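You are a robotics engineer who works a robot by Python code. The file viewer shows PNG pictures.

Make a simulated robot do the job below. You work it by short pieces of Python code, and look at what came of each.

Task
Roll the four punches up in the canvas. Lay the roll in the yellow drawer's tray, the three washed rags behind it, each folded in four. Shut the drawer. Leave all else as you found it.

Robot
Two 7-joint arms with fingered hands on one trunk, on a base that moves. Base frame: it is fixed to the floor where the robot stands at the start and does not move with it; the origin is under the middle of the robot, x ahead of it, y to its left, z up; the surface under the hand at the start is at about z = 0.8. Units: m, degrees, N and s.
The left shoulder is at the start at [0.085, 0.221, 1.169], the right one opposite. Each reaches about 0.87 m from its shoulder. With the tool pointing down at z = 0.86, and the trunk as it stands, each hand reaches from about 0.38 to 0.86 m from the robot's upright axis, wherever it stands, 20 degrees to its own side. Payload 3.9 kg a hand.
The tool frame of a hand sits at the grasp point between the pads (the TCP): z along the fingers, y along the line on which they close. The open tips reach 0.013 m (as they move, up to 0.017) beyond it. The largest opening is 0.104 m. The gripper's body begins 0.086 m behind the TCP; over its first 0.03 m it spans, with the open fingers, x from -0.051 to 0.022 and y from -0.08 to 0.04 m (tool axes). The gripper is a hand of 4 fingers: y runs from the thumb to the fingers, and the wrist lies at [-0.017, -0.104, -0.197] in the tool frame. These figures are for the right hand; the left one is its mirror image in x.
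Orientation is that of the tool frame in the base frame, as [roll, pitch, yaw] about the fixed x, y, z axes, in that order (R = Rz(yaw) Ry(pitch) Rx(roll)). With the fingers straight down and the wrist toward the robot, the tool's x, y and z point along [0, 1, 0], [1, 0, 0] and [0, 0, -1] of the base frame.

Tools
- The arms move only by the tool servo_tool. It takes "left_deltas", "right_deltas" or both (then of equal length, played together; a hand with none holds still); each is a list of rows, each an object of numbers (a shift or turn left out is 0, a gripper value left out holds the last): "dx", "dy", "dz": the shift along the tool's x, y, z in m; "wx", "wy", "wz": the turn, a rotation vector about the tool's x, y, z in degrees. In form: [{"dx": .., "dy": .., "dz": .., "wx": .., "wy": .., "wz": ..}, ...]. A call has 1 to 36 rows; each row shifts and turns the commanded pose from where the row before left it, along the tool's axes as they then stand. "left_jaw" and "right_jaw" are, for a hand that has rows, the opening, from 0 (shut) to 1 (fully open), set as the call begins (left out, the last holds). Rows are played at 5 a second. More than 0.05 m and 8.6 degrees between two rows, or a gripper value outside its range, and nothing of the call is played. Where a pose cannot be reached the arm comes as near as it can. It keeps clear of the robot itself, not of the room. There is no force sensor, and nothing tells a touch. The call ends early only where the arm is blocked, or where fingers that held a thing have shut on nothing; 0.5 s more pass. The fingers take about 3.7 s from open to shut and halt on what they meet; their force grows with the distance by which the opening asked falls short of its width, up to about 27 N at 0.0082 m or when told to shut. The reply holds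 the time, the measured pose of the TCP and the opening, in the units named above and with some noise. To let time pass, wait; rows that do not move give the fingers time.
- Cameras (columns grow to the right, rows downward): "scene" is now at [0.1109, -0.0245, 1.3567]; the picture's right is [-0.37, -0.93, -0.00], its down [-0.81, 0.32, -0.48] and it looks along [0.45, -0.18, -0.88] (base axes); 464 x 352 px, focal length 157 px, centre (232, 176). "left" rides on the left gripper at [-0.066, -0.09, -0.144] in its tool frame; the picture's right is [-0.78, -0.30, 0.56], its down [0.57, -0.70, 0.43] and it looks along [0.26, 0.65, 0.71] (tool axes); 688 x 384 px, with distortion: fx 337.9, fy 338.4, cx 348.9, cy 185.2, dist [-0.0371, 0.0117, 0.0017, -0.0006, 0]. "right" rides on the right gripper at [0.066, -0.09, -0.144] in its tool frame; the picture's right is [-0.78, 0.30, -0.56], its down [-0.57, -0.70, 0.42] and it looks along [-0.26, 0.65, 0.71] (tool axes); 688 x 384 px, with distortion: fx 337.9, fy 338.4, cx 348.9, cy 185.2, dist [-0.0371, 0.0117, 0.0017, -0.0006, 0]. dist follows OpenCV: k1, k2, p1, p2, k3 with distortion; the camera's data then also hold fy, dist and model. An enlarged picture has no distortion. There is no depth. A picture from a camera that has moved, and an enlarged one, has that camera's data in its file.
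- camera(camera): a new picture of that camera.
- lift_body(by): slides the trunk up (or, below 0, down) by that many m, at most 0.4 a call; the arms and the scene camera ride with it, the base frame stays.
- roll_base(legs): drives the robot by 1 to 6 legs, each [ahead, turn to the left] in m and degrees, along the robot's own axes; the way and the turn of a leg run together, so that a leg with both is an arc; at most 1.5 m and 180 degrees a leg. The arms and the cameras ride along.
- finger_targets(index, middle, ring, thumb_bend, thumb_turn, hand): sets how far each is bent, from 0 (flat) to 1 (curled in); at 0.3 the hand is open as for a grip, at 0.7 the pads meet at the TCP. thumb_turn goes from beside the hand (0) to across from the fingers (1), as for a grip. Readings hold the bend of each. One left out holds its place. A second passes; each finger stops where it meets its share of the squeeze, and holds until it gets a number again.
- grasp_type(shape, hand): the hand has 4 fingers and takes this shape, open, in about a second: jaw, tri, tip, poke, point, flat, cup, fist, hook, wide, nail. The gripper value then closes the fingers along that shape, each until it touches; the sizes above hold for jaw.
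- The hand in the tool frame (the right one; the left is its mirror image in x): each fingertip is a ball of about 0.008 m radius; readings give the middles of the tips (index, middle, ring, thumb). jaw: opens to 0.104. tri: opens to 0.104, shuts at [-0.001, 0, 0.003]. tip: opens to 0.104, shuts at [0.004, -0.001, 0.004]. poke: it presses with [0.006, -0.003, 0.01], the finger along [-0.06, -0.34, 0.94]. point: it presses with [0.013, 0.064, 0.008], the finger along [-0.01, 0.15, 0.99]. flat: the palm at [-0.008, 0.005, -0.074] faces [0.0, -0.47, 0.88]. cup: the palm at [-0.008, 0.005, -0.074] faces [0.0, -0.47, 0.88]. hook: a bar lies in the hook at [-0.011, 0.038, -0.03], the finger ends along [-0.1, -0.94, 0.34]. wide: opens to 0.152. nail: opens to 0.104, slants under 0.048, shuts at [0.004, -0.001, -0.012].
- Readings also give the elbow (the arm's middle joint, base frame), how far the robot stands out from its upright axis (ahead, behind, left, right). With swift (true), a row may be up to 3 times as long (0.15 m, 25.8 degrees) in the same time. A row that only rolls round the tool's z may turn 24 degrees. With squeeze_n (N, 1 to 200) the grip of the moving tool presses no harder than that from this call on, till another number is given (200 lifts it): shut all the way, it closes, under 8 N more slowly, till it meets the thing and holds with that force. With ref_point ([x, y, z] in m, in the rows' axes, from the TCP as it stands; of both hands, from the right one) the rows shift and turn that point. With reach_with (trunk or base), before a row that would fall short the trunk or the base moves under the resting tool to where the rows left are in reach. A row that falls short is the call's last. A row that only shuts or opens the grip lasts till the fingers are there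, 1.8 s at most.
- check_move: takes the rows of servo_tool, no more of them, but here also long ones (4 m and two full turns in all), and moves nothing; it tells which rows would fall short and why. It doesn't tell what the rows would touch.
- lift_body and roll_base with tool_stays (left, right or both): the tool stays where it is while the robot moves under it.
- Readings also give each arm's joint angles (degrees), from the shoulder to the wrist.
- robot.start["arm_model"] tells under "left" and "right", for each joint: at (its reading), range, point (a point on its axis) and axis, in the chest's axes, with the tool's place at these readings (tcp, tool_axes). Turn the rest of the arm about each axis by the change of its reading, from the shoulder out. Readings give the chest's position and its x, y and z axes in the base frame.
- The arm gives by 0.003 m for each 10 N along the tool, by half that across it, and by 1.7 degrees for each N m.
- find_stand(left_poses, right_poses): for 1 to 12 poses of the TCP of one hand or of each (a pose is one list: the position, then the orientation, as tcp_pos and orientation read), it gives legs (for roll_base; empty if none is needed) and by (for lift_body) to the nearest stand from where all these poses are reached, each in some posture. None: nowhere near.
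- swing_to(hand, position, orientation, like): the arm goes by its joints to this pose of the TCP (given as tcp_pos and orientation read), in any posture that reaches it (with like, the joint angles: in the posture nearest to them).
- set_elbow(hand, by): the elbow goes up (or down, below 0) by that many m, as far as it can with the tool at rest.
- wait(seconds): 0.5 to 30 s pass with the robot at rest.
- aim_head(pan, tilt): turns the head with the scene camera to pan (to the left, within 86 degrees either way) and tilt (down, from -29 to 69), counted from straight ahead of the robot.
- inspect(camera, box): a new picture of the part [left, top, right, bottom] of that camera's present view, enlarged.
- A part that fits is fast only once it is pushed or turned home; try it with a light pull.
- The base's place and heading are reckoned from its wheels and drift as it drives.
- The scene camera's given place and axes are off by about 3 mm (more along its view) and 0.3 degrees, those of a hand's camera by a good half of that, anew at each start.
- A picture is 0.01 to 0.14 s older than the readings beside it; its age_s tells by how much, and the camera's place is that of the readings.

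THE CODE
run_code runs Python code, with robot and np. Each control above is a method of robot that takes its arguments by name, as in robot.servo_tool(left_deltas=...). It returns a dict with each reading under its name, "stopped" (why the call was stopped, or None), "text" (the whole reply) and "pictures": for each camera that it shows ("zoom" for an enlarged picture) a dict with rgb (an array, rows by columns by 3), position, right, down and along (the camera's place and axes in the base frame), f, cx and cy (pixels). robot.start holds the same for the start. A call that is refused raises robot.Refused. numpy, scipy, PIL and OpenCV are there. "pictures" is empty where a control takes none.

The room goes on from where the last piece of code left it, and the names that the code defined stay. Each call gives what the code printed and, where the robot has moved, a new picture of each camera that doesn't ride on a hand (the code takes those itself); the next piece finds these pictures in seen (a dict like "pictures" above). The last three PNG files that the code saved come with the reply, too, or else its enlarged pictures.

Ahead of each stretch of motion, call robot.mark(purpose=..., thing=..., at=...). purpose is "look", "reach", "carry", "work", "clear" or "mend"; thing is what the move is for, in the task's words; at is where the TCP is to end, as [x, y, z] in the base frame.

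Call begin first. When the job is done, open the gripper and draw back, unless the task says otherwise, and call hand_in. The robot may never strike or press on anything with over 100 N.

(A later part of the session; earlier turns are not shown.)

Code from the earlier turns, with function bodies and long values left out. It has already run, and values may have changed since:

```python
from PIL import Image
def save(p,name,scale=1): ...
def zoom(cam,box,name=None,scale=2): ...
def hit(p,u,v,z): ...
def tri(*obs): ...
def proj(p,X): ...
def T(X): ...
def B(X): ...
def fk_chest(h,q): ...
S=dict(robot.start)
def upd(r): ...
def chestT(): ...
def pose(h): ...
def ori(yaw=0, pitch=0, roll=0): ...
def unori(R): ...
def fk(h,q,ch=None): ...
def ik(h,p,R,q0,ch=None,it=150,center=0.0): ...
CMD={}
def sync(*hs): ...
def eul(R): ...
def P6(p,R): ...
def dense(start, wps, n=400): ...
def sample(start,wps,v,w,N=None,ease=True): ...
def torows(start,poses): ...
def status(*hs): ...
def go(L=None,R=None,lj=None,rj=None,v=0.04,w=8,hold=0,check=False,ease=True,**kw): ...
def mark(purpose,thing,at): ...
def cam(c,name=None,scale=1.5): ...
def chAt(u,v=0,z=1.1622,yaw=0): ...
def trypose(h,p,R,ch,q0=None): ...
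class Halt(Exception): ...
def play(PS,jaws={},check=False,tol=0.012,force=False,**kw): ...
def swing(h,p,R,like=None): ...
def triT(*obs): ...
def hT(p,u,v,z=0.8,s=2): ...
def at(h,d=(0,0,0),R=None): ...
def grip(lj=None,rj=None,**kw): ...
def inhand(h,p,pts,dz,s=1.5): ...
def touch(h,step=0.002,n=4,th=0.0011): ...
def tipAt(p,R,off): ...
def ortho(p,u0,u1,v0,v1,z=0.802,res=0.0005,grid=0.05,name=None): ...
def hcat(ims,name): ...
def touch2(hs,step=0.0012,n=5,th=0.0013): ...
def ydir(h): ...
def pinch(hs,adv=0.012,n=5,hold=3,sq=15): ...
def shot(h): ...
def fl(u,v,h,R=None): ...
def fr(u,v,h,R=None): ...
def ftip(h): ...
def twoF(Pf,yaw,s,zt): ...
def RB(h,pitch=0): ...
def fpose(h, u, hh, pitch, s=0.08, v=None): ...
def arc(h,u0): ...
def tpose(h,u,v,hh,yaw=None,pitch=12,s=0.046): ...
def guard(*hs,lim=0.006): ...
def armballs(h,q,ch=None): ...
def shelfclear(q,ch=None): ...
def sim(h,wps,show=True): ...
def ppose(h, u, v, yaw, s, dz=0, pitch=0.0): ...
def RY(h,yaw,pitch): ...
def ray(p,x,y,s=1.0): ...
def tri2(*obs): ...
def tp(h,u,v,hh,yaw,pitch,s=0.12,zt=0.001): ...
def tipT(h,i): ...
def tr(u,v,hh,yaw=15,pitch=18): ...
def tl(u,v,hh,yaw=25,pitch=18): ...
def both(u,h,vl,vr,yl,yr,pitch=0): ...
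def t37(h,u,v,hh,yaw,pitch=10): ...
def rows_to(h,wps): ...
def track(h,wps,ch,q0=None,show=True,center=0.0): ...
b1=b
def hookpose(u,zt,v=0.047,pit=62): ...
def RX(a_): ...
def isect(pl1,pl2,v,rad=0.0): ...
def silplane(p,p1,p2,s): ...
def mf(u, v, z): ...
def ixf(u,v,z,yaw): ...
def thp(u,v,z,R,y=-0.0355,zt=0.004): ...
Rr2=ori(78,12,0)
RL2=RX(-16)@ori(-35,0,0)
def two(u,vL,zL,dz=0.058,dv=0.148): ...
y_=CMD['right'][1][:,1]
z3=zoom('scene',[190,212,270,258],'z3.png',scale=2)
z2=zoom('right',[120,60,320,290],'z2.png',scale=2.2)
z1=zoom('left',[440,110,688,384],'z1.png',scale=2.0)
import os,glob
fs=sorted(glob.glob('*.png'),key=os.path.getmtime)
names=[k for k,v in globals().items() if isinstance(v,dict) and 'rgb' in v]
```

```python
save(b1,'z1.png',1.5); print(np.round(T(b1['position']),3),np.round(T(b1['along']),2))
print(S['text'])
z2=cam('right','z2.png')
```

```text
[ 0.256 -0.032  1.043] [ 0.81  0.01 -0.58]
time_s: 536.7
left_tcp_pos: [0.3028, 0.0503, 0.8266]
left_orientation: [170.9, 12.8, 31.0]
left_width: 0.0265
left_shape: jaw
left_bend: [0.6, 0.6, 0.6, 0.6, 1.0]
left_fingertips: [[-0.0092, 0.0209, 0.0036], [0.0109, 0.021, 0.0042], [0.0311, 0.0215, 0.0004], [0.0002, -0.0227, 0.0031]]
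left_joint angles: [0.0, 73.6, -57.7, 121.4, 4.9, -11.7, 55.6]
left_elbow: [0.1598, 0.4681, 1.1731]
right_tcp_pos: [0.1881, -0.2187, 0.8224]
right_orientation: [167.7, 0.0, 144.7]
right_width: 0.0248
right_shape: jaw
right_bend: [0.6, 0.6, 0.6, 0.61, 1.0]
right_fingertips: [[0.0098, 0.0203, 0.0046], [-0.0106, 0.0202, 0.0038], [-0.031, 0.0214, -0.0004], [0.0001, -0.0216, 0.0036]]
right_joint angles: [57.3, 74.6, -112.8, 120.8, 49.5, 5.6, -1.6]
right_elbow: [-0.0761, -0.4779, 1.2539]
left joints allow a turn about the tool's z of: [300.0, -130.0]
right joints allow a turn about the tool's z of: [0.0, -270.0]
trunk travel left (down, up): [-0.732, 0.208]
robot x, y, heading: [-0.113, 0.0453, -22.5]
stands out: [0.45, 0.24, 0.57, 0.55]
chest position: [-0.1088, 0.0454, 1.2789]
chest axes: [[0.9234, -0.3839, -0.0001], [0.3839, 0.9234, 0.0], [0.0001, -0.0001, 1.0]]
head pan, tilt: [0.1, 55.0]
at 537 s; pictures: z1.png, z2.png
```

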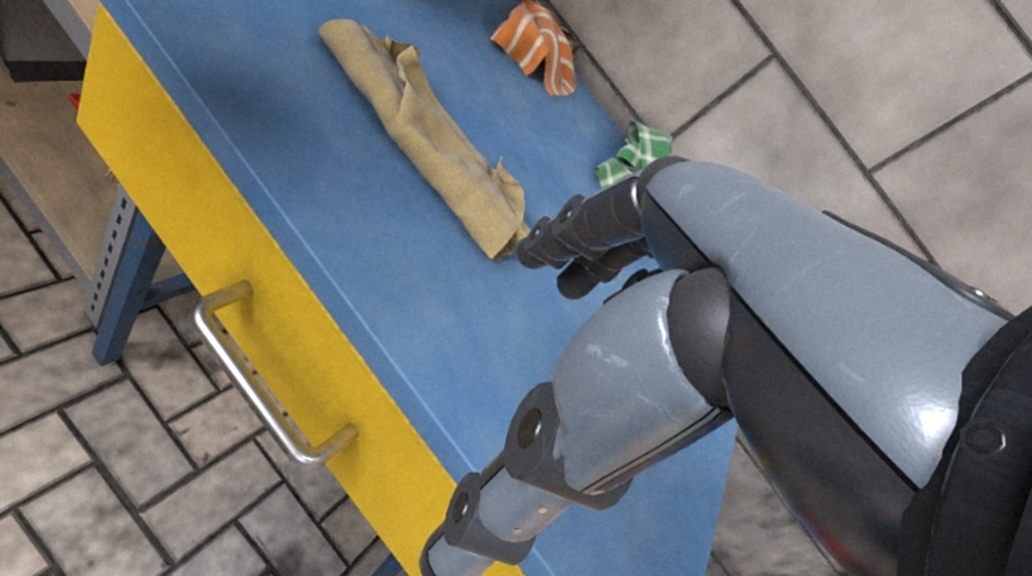

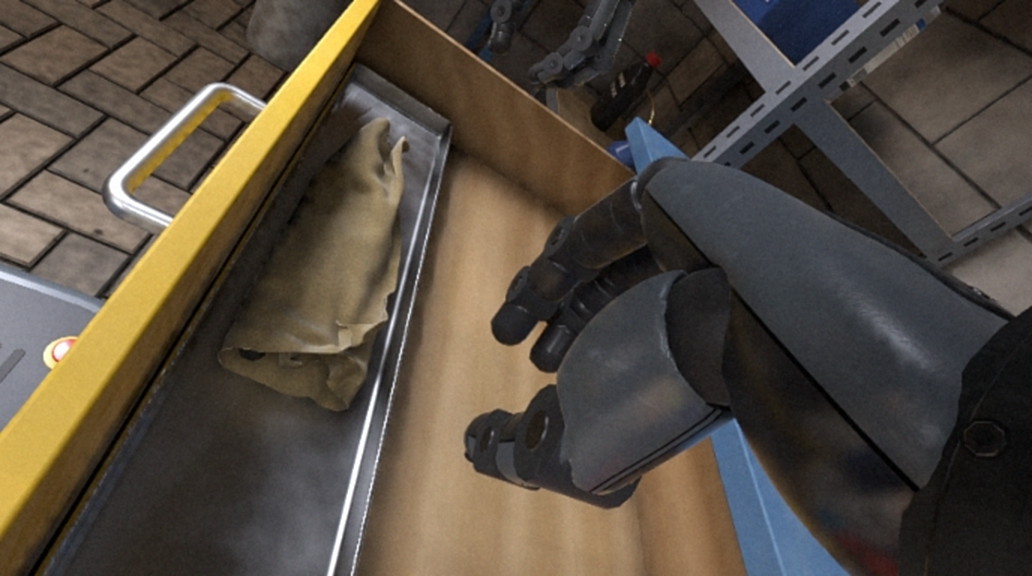

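```python
for k in names:
    p=globals()[k]
    if isinstance(p,dict) and 'rgb' in p:
        a=T(p['along'])
        if a[0]<0.15: print(k,np.round(T(p['position']),2),np.round(a,2),np.asarray(p['rgb']).shape)
ims=[Image.open(f).convert('RGB').resize((500,300)) for f in ['zh.png','zd.png','zl2.png','zs0.png','s.png','z.png','l.png','r.png','zl.png']]
W_=Image.new('RGB',(1500,900))
for i,im in enumerate(ims): W_.paste(im,((i%3)*500,(i//3)*300))
W_.save('o.png')
```

```text
l1 [0.84 0.19 1.01] [-0.3   0.63 -0.72] (384, 688, 3)
l2 [0.84 0.19 0.96] [-0.28  0.64 -0.72] (384, 688, 3)
l3 [0.84 0.19 0.99] [-0.28  0.64 -0.71] (384, 688, 3)
l5 [0.7  0.1  0.98] [ 0.14  0.68 -0.72] (384, 688, 3)
l6 [0.71 0.1  0.95] [ 0.14  0.68 -0.72] (384, 688, 3)
l7 [0.71 0.1  0.95] [ 0.14  0.68 -0.72] (384, 688, 3)
at 537 s; pictures: o.png
```

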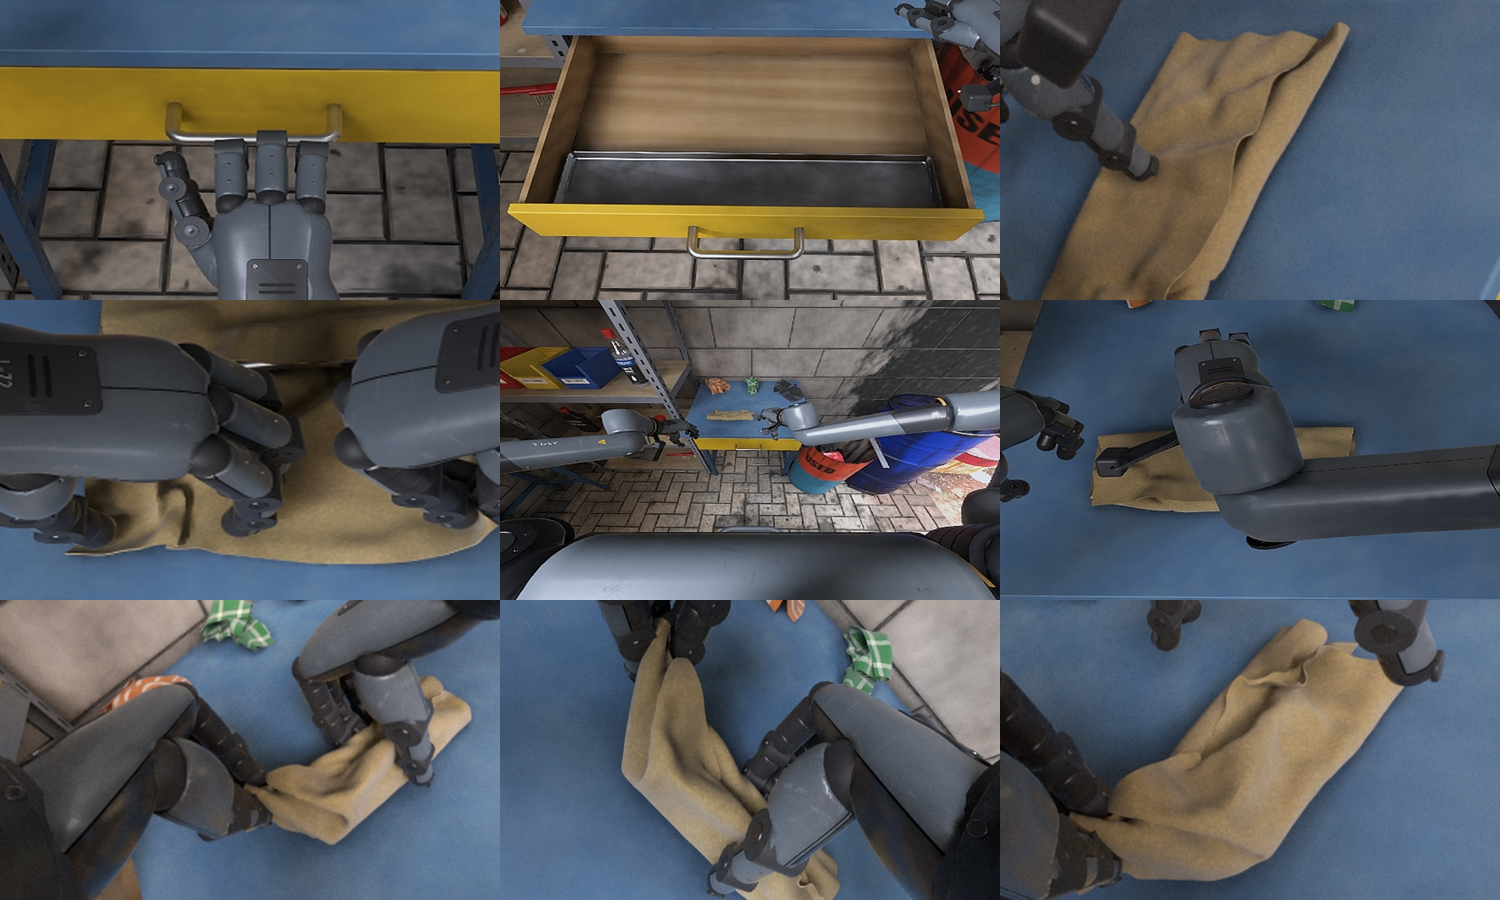

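```python
WL=[(np.array([0.33,0.19,0.90]),ori(-30,10,0)),(np.array([0.40,0.20,0.95]),ori(-25,15,0))]
WR=[(np.array([0.33,-0.16,0.90]),ori(55,12,0)),(np.array([0.40,-0.19,0.95]),ori(25,15,0))]
track('right',WR,chestT(),center=0.01); track('left',WL,chestT(),center=0.01)
mark('reach','washed rags',(0.60,-0.19,0.95))
go(L=WL,R=WR,lj=0.4,rj=0.4,v=0.04)
r=upd(robot.roll_base(legs=[[0.20,0]])); print(r['stopped'],S['robot x, y, heading'] if 'robot x, y, heading' in S else ''); sync(); status(); print(chestT()[0])
ps=cam('scene','s0.png',scale=2.5)
```

```text
r [ 0.33 -0.16  0.9 ] err 0.000 q [ 25.  83. -67. 128.  41. -13.  18.] elb [ 0.04 -0.5   1.24] wr [ 0.26 -0.29  1.07] 
r [ 0.4  -0.19  0.95] err 0.000 q [  6.  70. -40. 127.  16. -35.  50.] elb [ 0.   -0.49  1.17] wr [ 0.27 -0.27  1.11] 
l [0.33 0.19 0.9 ] err 0.000 q [  7.  78. -53. 129.   5. -28.  59.] elb [-0.01  0.5   1.2 ] wr [0.22 0.27 1.08] clr 0.286
l [0.4  0.2  0.95] err 0.000 q [ 15.  77. -50. 125.  12. -29.  60.] elb [0.01 0.5  1.2 ] wr [0.27 0.28 1.11] clr 0.232
None [0.0765, -0.03, -22.5]
L p [0.6018 0.2023 0.9509] ypr [-24.9  14.8   0.3] err mm [0. 0. 0.] w 0.0405 bend [0.54, 0.54, 0.54, 0.56, 1.0] q [16.0, 77.9, -51.2, 125.5, 10.6, -29.5, 61.4] elb [0.21 0.5  1.21]
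R p [ 0.6016 -0.188   0.9505] ypr [25.2 14.8  0.2] err mm [0. 0. 0.] w 0.0383 bend [0.54, 0.54, 0.54, 0.56, 1.0] q [6.3, 70.7, -39.7, 126.8, 16.4, -34.3, 49.3] elb [ 0.2  -0.49  1.17]
[0.0847 0.0021 1.2796]
at 541 s; pictures: scene, s0.png
```

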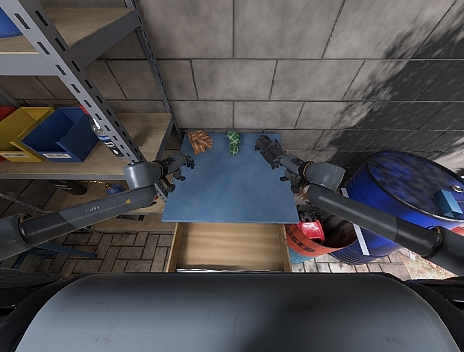

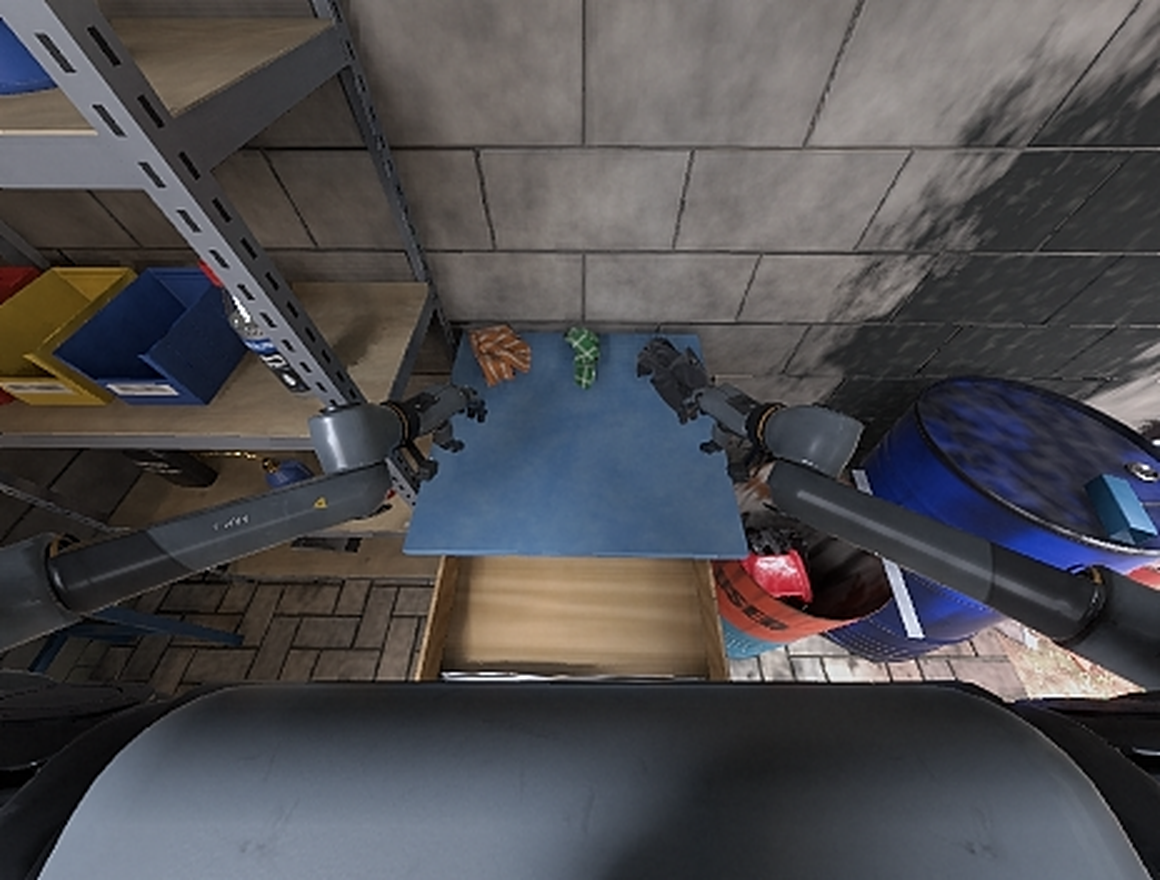

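```python
ps=zoom('scene',[155,122,310,235],None)
ortho(ps,0.40,1.04,-0.34,0.36,z=0.802,res=0.0007,grid=0.05,name='o.png')
pr=cam('right','z2.png'); pl=cam('left','z1.png')
```

```text
at 541 s; pictures: o.png, z2.png, z1.png
```

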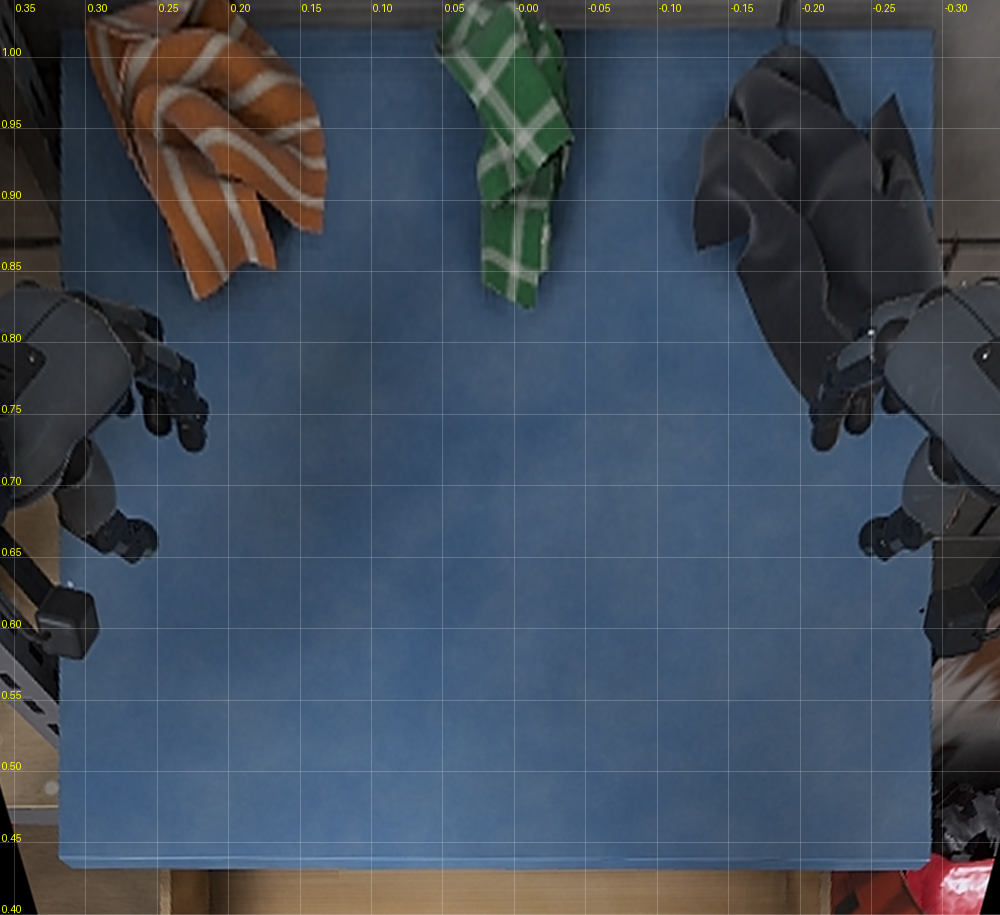

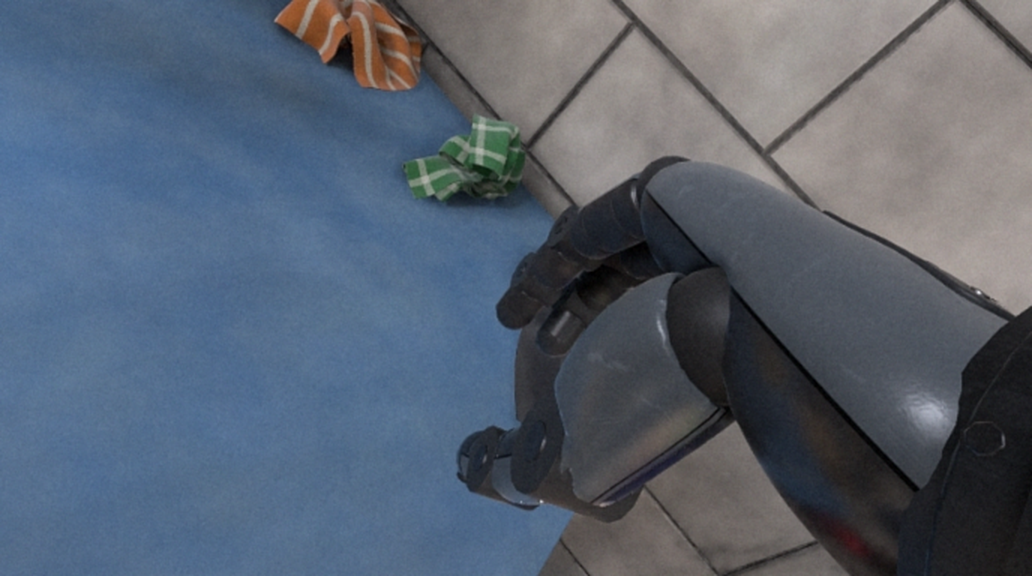

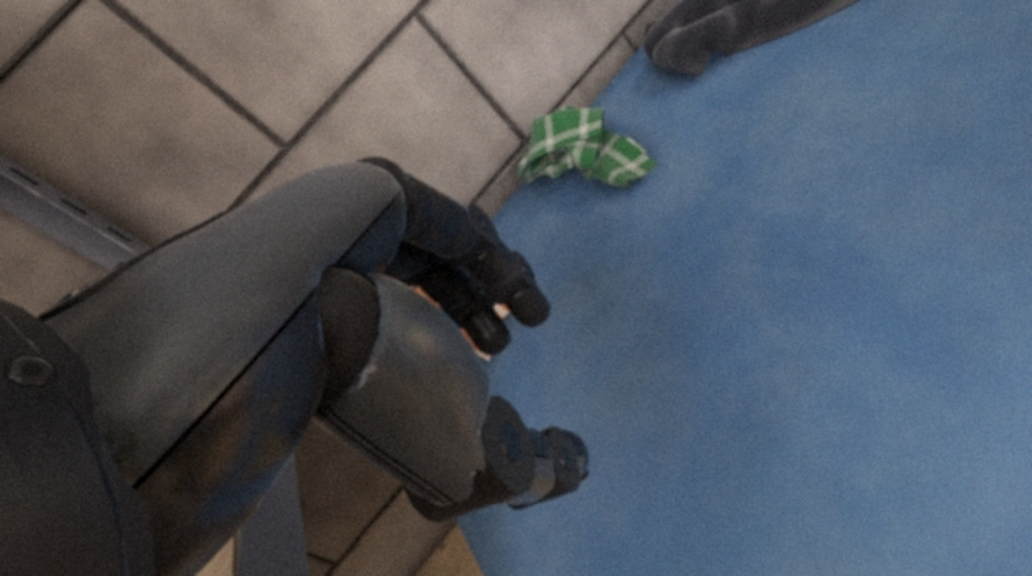

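```python
def pair(ims,name,h=620):
    L=[Image.fromarray(np.asarray(p['rgb']).astype(np.uint8)) for p in ims]
    L=[i.resize((int(i.width*h/i.height),h),Image.LANCZOS) for i in L]
    W_=Image.new('RGB',(sum(i.width for i in L),h)); x=0
    for i in L: W_.paste(i,(x,0)); x+=i.width
    W_.save(name)
so=zoom('scene',[182,124,222,158],None); sg=zoom('scene',[215,125,255,160],None); sk=zoom('scene',[248,130,296,172],None)
ro=zoom('right',[170,0,300,75],None); rg=zoom('right',[255,65,365,145],None); lg=zoom('left',[335,55,450,140],None); lk=zoom('left',[415,0,600,80],None)
pair([so,ro],'z1.png',520); pair([sg,rg],'z2.png',520); pair([sk,lg],'z3.png',520)
```

```text
at 541 s; pictures: z1.png, z2.png, z3.png
```

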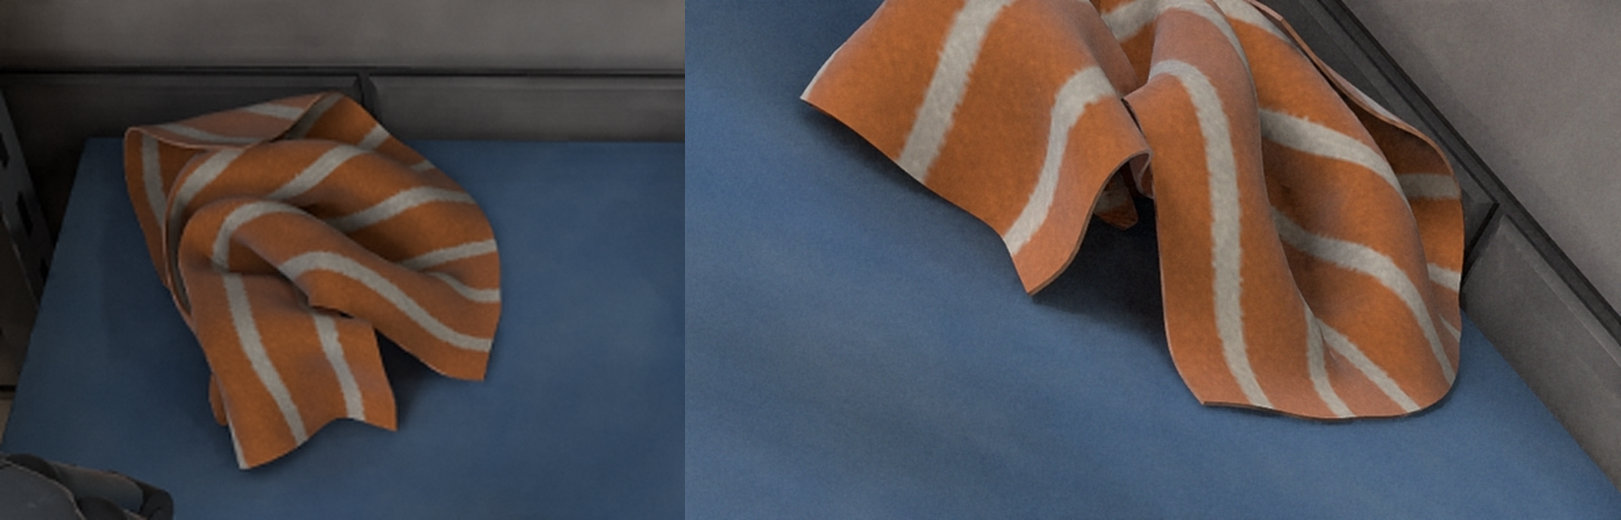

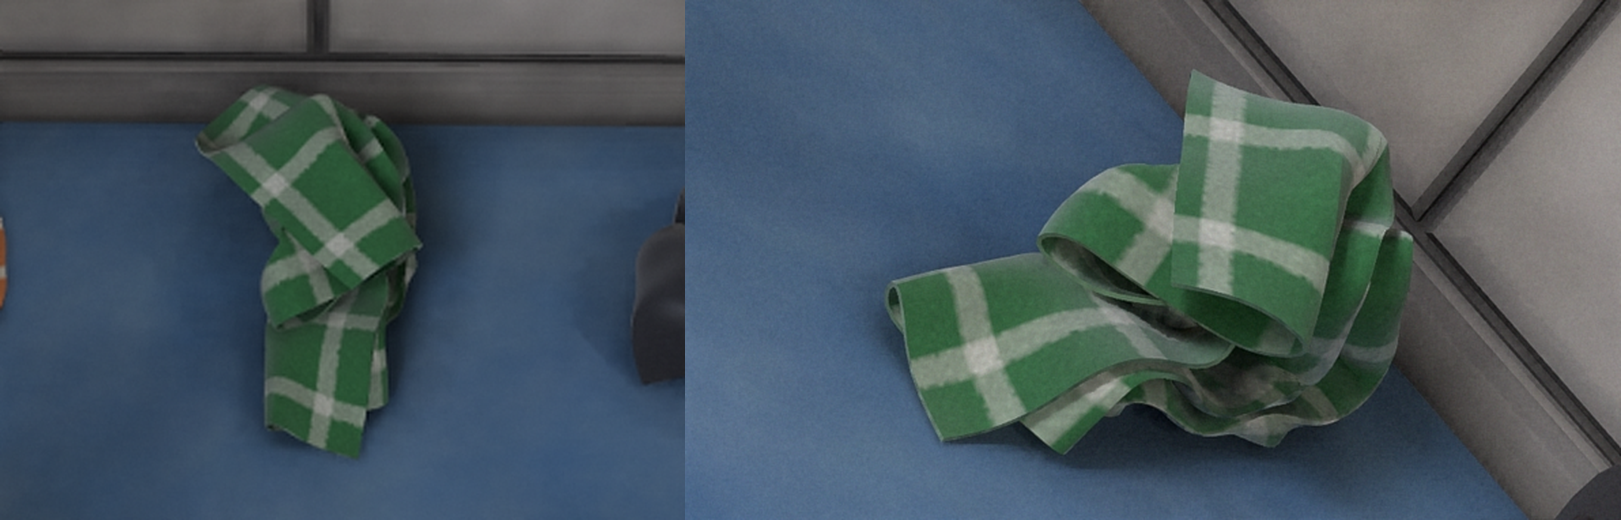

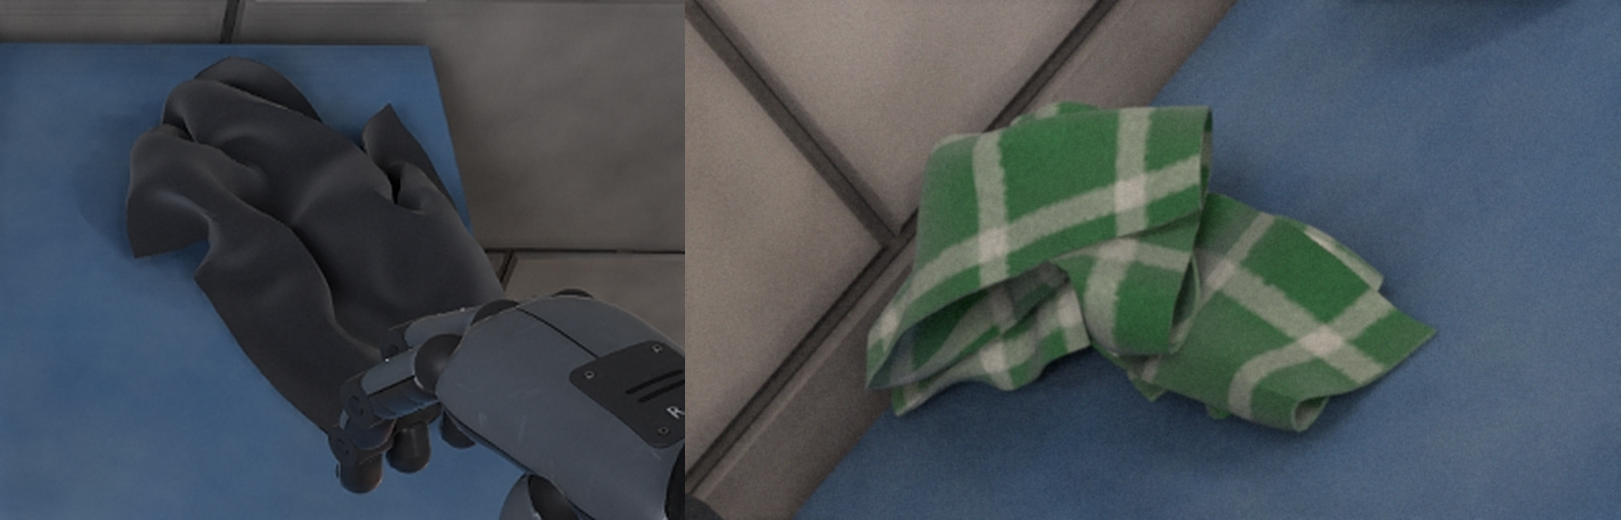

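```python
def pp(ims,k,x,y,h=520):
    # point in a 'pair' picture -> (pic,x,y,scale)
    ws=[int(np.asarray(p['rgb']).shape[1]*h/np.asarray(p['rgb']).shape[0]) for p in ims]
    return (ims[k],x-sum(ws[:k]),y,h/np.asarray(ims[k]['rgb']).shape[0])
O=[so,ro]; G=[sg,rg]; K=[sk,lg]
for n,a,b in [('A',(397,430),(1030,293)),('B',(484,379),(1203,404)),('fold C',(242,468),(801,97)),('arch',(374,322),(1143,152)),('arch2',(308,303),(1124,100)),('s1',(355,418),(1010,245)),('s2',(302,443),(910,172))]:
    print('orange',n,tri2(pp(O,0,*a),pp(O,1,*b)))
print('green A',tri2(pp(G,0,359,457),pp(G,1,943,441),pp(K,1,1435,329)))
print('green A2',tri2(pp(G,0,385,405),pp(G,1,1064,453),pp(K,1,1382,277)))
print('green fold',tri2(pp(G,0,266,427),pp(G,1,890,287),pp(K,1,1297,408)))
print('green top',tri2(pp(G,0,421,245),pp(G,1,1305,345),pp(K,1,1207,108)))
```

```text
orange A (array([0.8503, 0.1651, 0.8065]), np.float64(2.4))
orange B (array([0.8789, 0.1342, 0.805 ]), np.float64(2.1))
orange fold C (array([0.8298, 0.2217, 0.807 ]), np.float64(2.5))
orange arch (array([0.8705, 0.1714, 0.8419]), np.float64(1.1))
orange arch2 (array([0.8884, 0.1991, 0.8359]), np.float64(2.4))
orange s1 (array([0.8576, 0.1821, 0.8057]), np.float64(2.6))
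orange s2 (array([0.8426, 0.2004, 0.8075]), np.float64(2.7))
green A (array([ 0.8256, -0.0133,  0.8052]), np.float64(2.9))
green A2 (array([ 0.8522, -0.0245,  0.808 ]), np.float64(4.1))
green fold (array([0.833 , 0.0219, 0.8149]), np.float64(3.7))
green top (array([ 0.8973, -0.0369,  0.8496]), np.float64(3.3))
at 541 s; pictures: none, as the robot has not moved
```

```python
for cz in (1.159,1.10):
    print('cz',cz)
    q=track('left',[(np.array([0.70,0.17,0.95]),ori(-10,15,0)),(np.array([0.88,0.15,0.89]),ori(10,12,0)),(np.array([0.905,0.146,0.818]),ori(10,5,0)),(np.array([0.80,0.15,0.95]),ori(0,10,0)),(np.array([0.66,0.12,1.08]),ori(-20,10,0))],chAt(0.083,0,cz),center=0.01)
```

```text
cz 1.159
l [0.7  0.17 0.95] err 0.000 q [ 39.  67. -49. 121.  28. -57.  62.] elb [0.31 0.46 1.09] wr [0.55 0.21 1.11] clr 0.055
l [0.88 0.15 0.89] err 0.000 q [ 59.  31. -57.  64.  23. -57.  64.] elb [0.43 0.3  1.06] wr [0.74 0.14 1.06] clr 0.047
l [0.9  0.15 0.82] err 0.000 q [ 68.  13. -61.  26.  37. -43.  51.] elb [0.44 0.2  1.07] wr [0.78 0.14 1.  ] clr 0.062
l [0.8  0.15 0.95] err 0.000 q [ 52.  45. -48.  94.  30. -68.  56.] elb [0.39 0.38 1.06] wr [0.66 0.17 1.13] clr 0.048
l [0.66 0.12 1.08] err 0.000 q [ 53.  66. -37. 127.  56. -74.  49.] elb [0.35 0.45 1.13] wr [0.54 0.18 1.26] clr 0.052
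cz 1.1
l [0.7  0.17 0.95] err 0.000 q [ 45.  71. -46. 124.  38. -61.  60.] elb [0.32 0.47 1.06] wr [0.55 0.21 1.11] clr 0.055
l [0.88 0.15 0.89] err 0.000 q [ 65.  36. -58.  69.  29. -62.  63.] elb [0.43 0.32 1.03] wr [0.74 0.14 1.06] clr 0.037
l [0.9  0.15 0.82] err 0.000 q [ 69.  22. -61.  42.  38. -53.  54.] elb [0.45 0.25 1.03] wr [0.78 0.14 1.  ] clr 0.051
l [0.8  0.15 0.95] err 0.000 q [ 59.  49. -50.  96.  38. -71.  56.] elb [0.4  0.38 1.04] wr [0.66 0.17 1.13] clr 0.038
l [0.66 0.12 1.08] err 0.000 q [ 64.  70. -39. 125.  66. -75.  48.] elb [0.35 0.45 1.11] wr [0.54 0.18 1.26] clr 0.045
at 541 s; pictures: none, as the robot has not moved
```

```python
mark('reach','orange rag',(0.90,0.146,0.82))
go(L=(np.array([0.80,0.155,1.03]),ori(5,14,0)),R=(np.array([0.69,-0.10,1.07]),ori(45,12,0)),lj=0.27,rj=0.3,v=0.04)
r=upd(robot.lift_body(by=-0.13)); print(r['stopped']); sync(); status(); print(chestT()[0], shelfclear(S['left_joint angles']))
pl=cam('left','z1.png'); pr=cam('right','z2.png')
```

```text
None
L p [0.7986 0.1548 0.9018] ypr [ 5.  14.2 -0.2] err mm [0. 0. 0.] w 0.0294 bend [0.59, 0.6, 0.59, 0.58, 1.0] q [49.9, 44.9, -55.1, 93.2, 20.0, -63.7, 67.5] elb [0.38 0.38 1.04]
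R p [ 0.6884 -0.1     0.9419] ypr [44.8 12.  -0. ] err mm [0. 0. 0.] w 0.0305 bend [0.58, 0.58, 0.58, 0.58, 1.0] q [48.7, 67.0, -51.5, 116.3, 65.3, -42.8, 17.7] elb [ 0.34 -0.45  1.1 ]
[0.0817 0.0021 1.1493] 0.056783768079618074
at 546 s; pictures: scene, z1.png, z2.png
```

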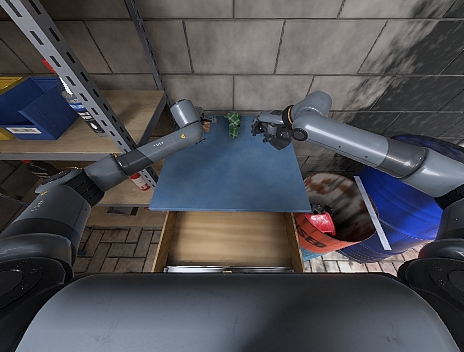

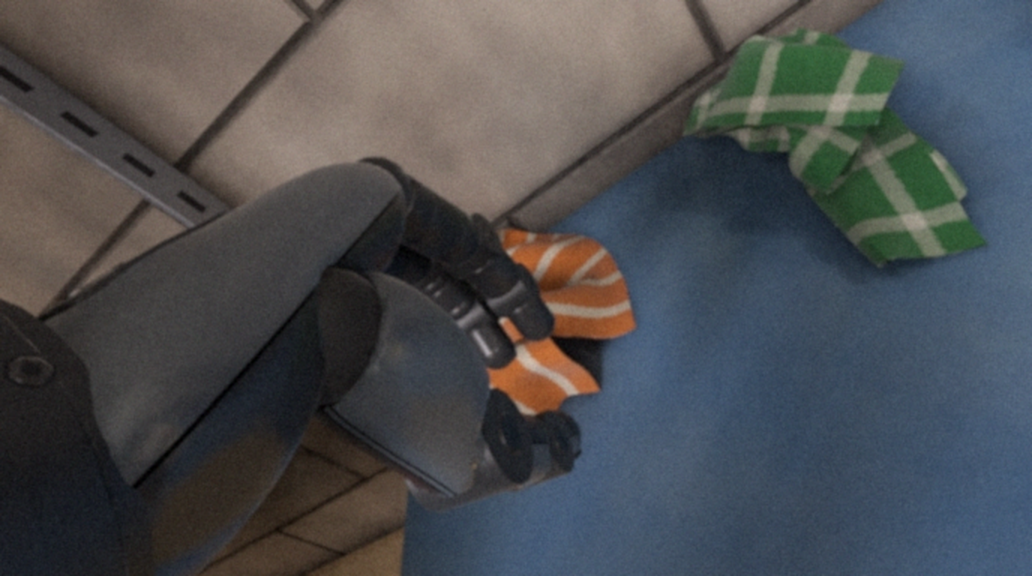

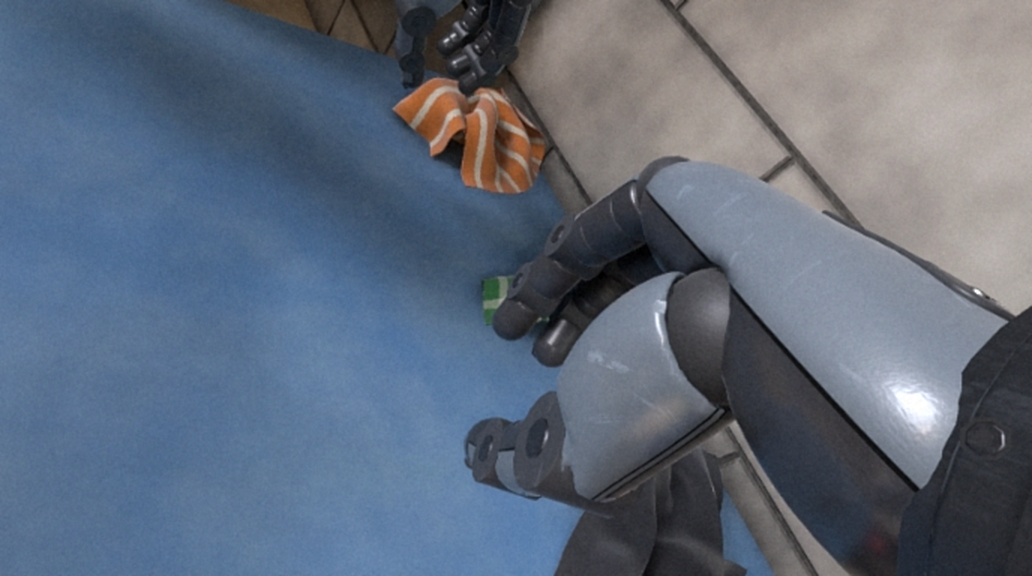

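```python
zl=zoom('left',[320,130,450,290],'z1.png',scale=1.6); zr=zoom('right',[250,35,380,140],'z2.png',scale=1.6)
print(tri2((pl,635,328,1.5),(pr,466,185,1.5)), hT(pl,635,328,0.807,1.5))
print(tri2((pl,597,391,1.5),(pr,432,156,1.5)), hT(pl,597,391,0.807,1.5))
print(S['left_fingertips'])
```

```text
(array([0.8861, 0.1405, 0.8052]), np.float64(0.5)) [0.8848 0.1399 0.807 ]
(array([0.8599, 0.1738, 0.8044]), np.float64(0.0)) [0.8575 0.1725 0.807 ]
[[-0.0092, 0.0215, 0.0037], [0.011, 0.0221, 0.0038], [0.031, 0.0217, 0.0004], [-0.0004, -0.0217, 0.0024]]
at 546 s; pictures: z1.png, z2.png
```

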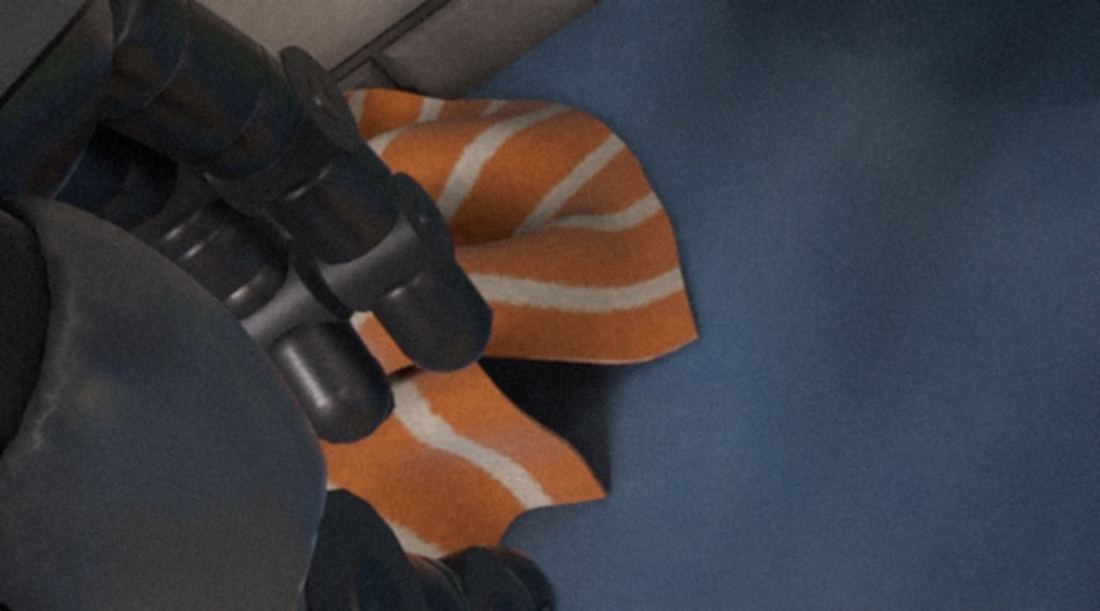

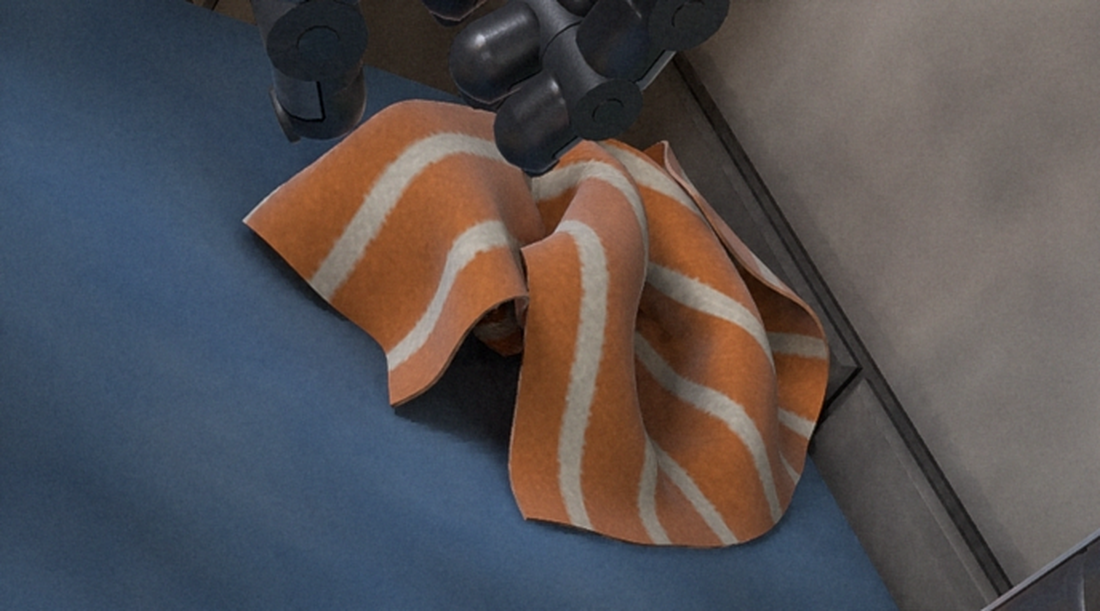

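```python
P=tp('left',0.869,0.160,0.002,8,22,0.043,0.0025)
mark('reach','orange rag',P[0])
W=[(P[0]+np.array([-0.004,-0.004,0.05]),P[1]),P]
sim('left',W)
go(L=W,v=0.025)
status('left')
for i in range(4): print(i,np.round(tipT('left',i),4))
zl=zoom('left',[250,120,470,340],'z1.png',scale=1.6); zr=zoom('right',[240,25,390,145],'z2.png',scale=1.6)
```

```text
left min shelf clearance 0.048 max err 0.000 q [ 54.  29. -61.  58.   4. -43.  77.] elb [0.41 0.31 1.01] wr [0.72 0.16 0.97]
L p [0.8873 0.1628 0.8262] ypr [ 7.7 21.9  0. ] err mm [-0.5  0.1 -0.5] w 0.0294 bend [0.59, 0.6, 0.59, 0.58, 1.0] q [53.5, 29.1, -60.9, 57.9, 4.2, -42.8, 76.9] elb [0.41 0.31 1.02]
0 [0.9097 0.1565 0.8308]
1 [0.9075 0.1766 0.8309]
2 [0.9032 0.1962 0.8339]
3 [0.8693 0.1597 0.8164]
at 547 s; pictures: scene, z1.png, z2.png
```

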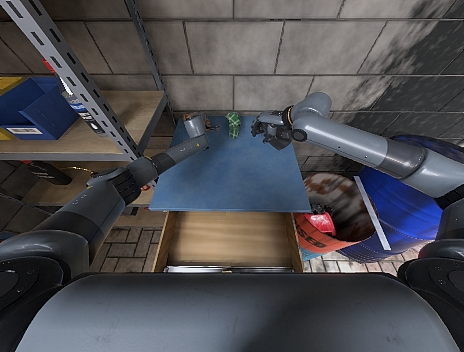

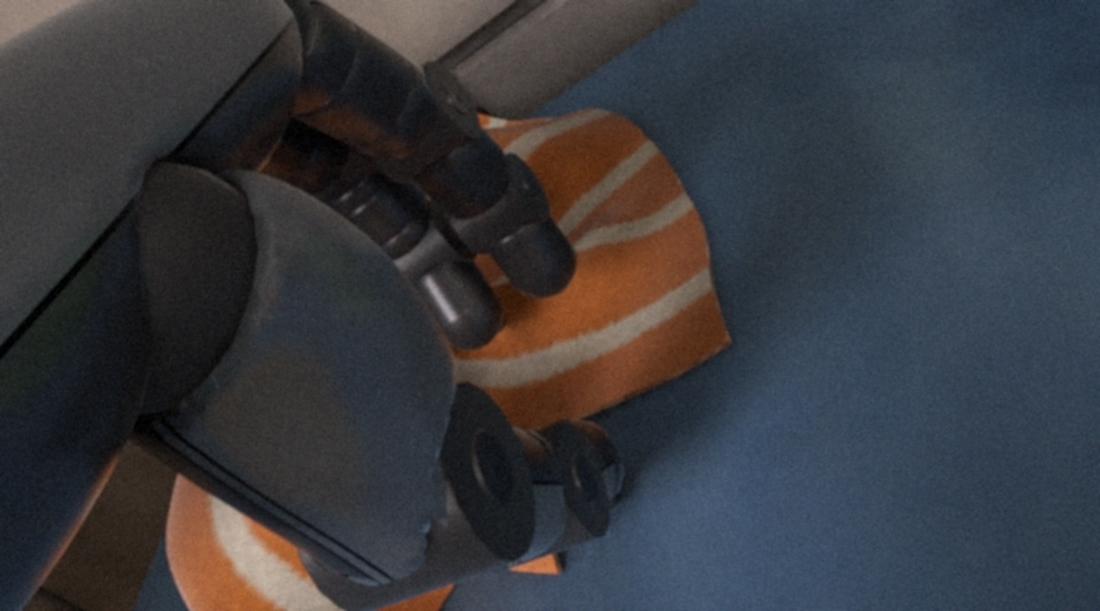

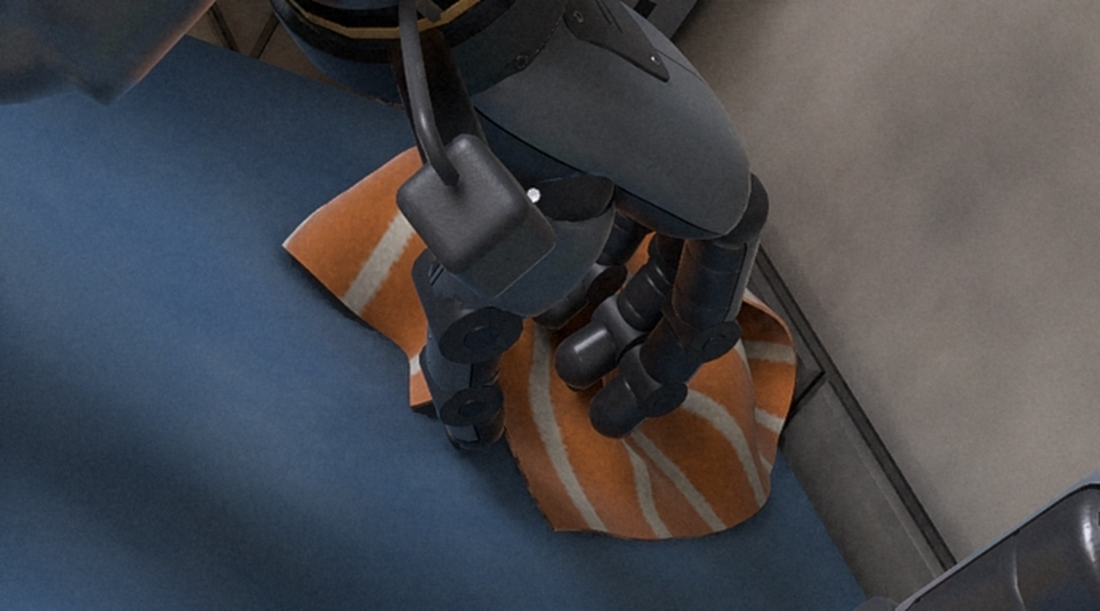

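```python
yh=ydir('left')
play({'left':[at('left',yh*0.012*min(1,(i+1)/5)+np.array([0,0,-0.005])*min(1,(i+1)/5)) for i in range(8)]},{'left':0},squeeze_n=18)
status('left')
def gap(h):
    F=np.array(S[h+'_fingertips']); return round(1e3*np.linalg.norm(F[0]-F[3]),1), round(1e3*np.linalg.norm(F[1]-F[3]),1)
print(gap('left'))
zl=zoom('left',[250,120,470,340],'z1.png',scale=1.6); zr=zoom('right',[240,25,390,145],'z2.png',scale=1.6)
```

```text
L p [0.8994 0.1635 0.822 ] ypr [ 7.8 21.9 -0.1] err mm [-0.3 -0.8  0.3] w 0.0 bend [0.7, 0.71, 0.72, 0.7, 1.0] q [55.2, 26.5, -61.3, 51.9, 4.9, -39.8, 76.5] elb [0.41 0.29 1.02]
(np.float64(11.8), np.float64(13.4))
at 549 s; pictures: scene, z1.png, z2.png
```

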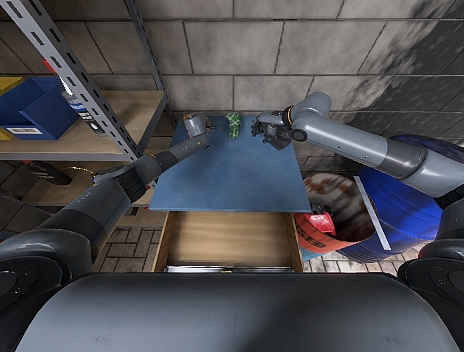

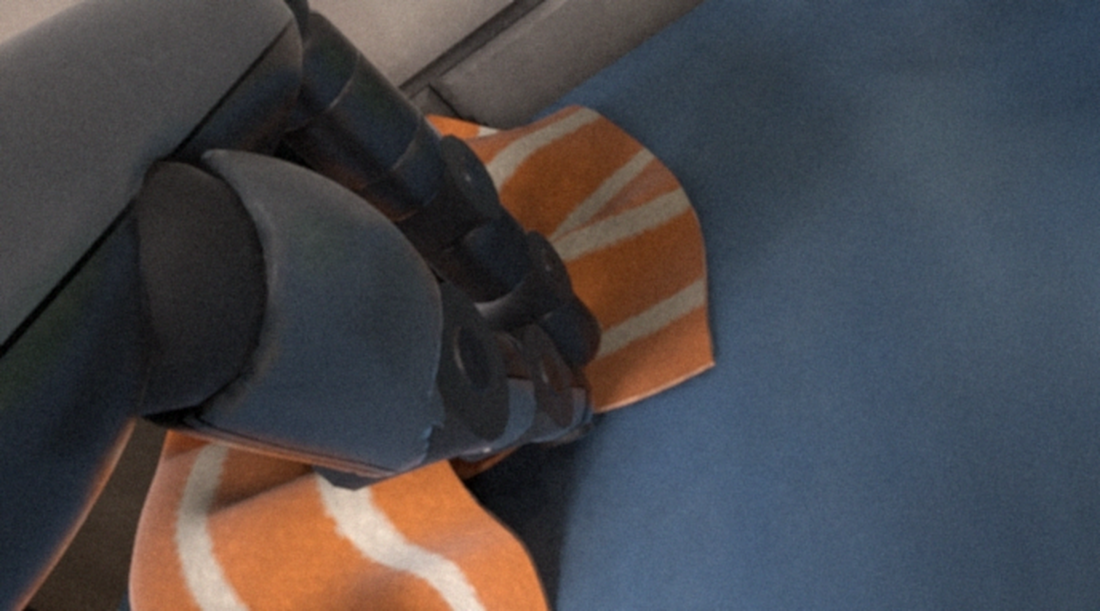

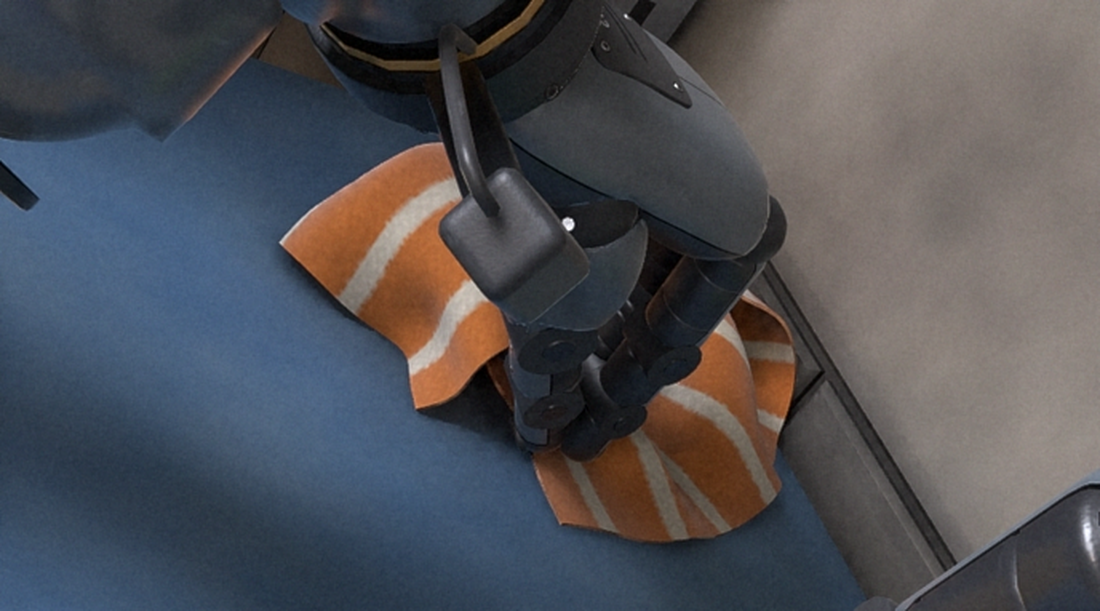

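```python
mark('work','orange rag',(0.70,0.05,0.82))
touch2(['left'],step=0.0012,n=5,th=0.0016)
z_=CMD['left'][0][2]; R_=CMD['left'][1]
go(L=[(np.array([0.84,0.135,z_]),R_),(np.array([0.78,0.095,z_]),R_)],R=(np.array([0.62,-0.16,0.93]),ori(45,12,0)),v=0.02)
status('left')
pl=cam('left','z1.png'); zr=zoom('right',[150,0,450,200],'z2.png',scale=1.6)
```

```text
left touch z 0.8204 cmd 0.8181
L p [0.7802 0.0966 0.8193] ypr [ 7.8 22.1  0.1] err mm [0.2 1.6 1.2] w 0.0 bend [0.69, 0.71, 0.72, 0.7, 1.0] q [42.1, 32.7, -60.7, 85.4, -6.4, -61.8, 82.8] elb [0.36 0.34 0.98]
at 553 s; pictures: scene, z1.png, z2.png
```

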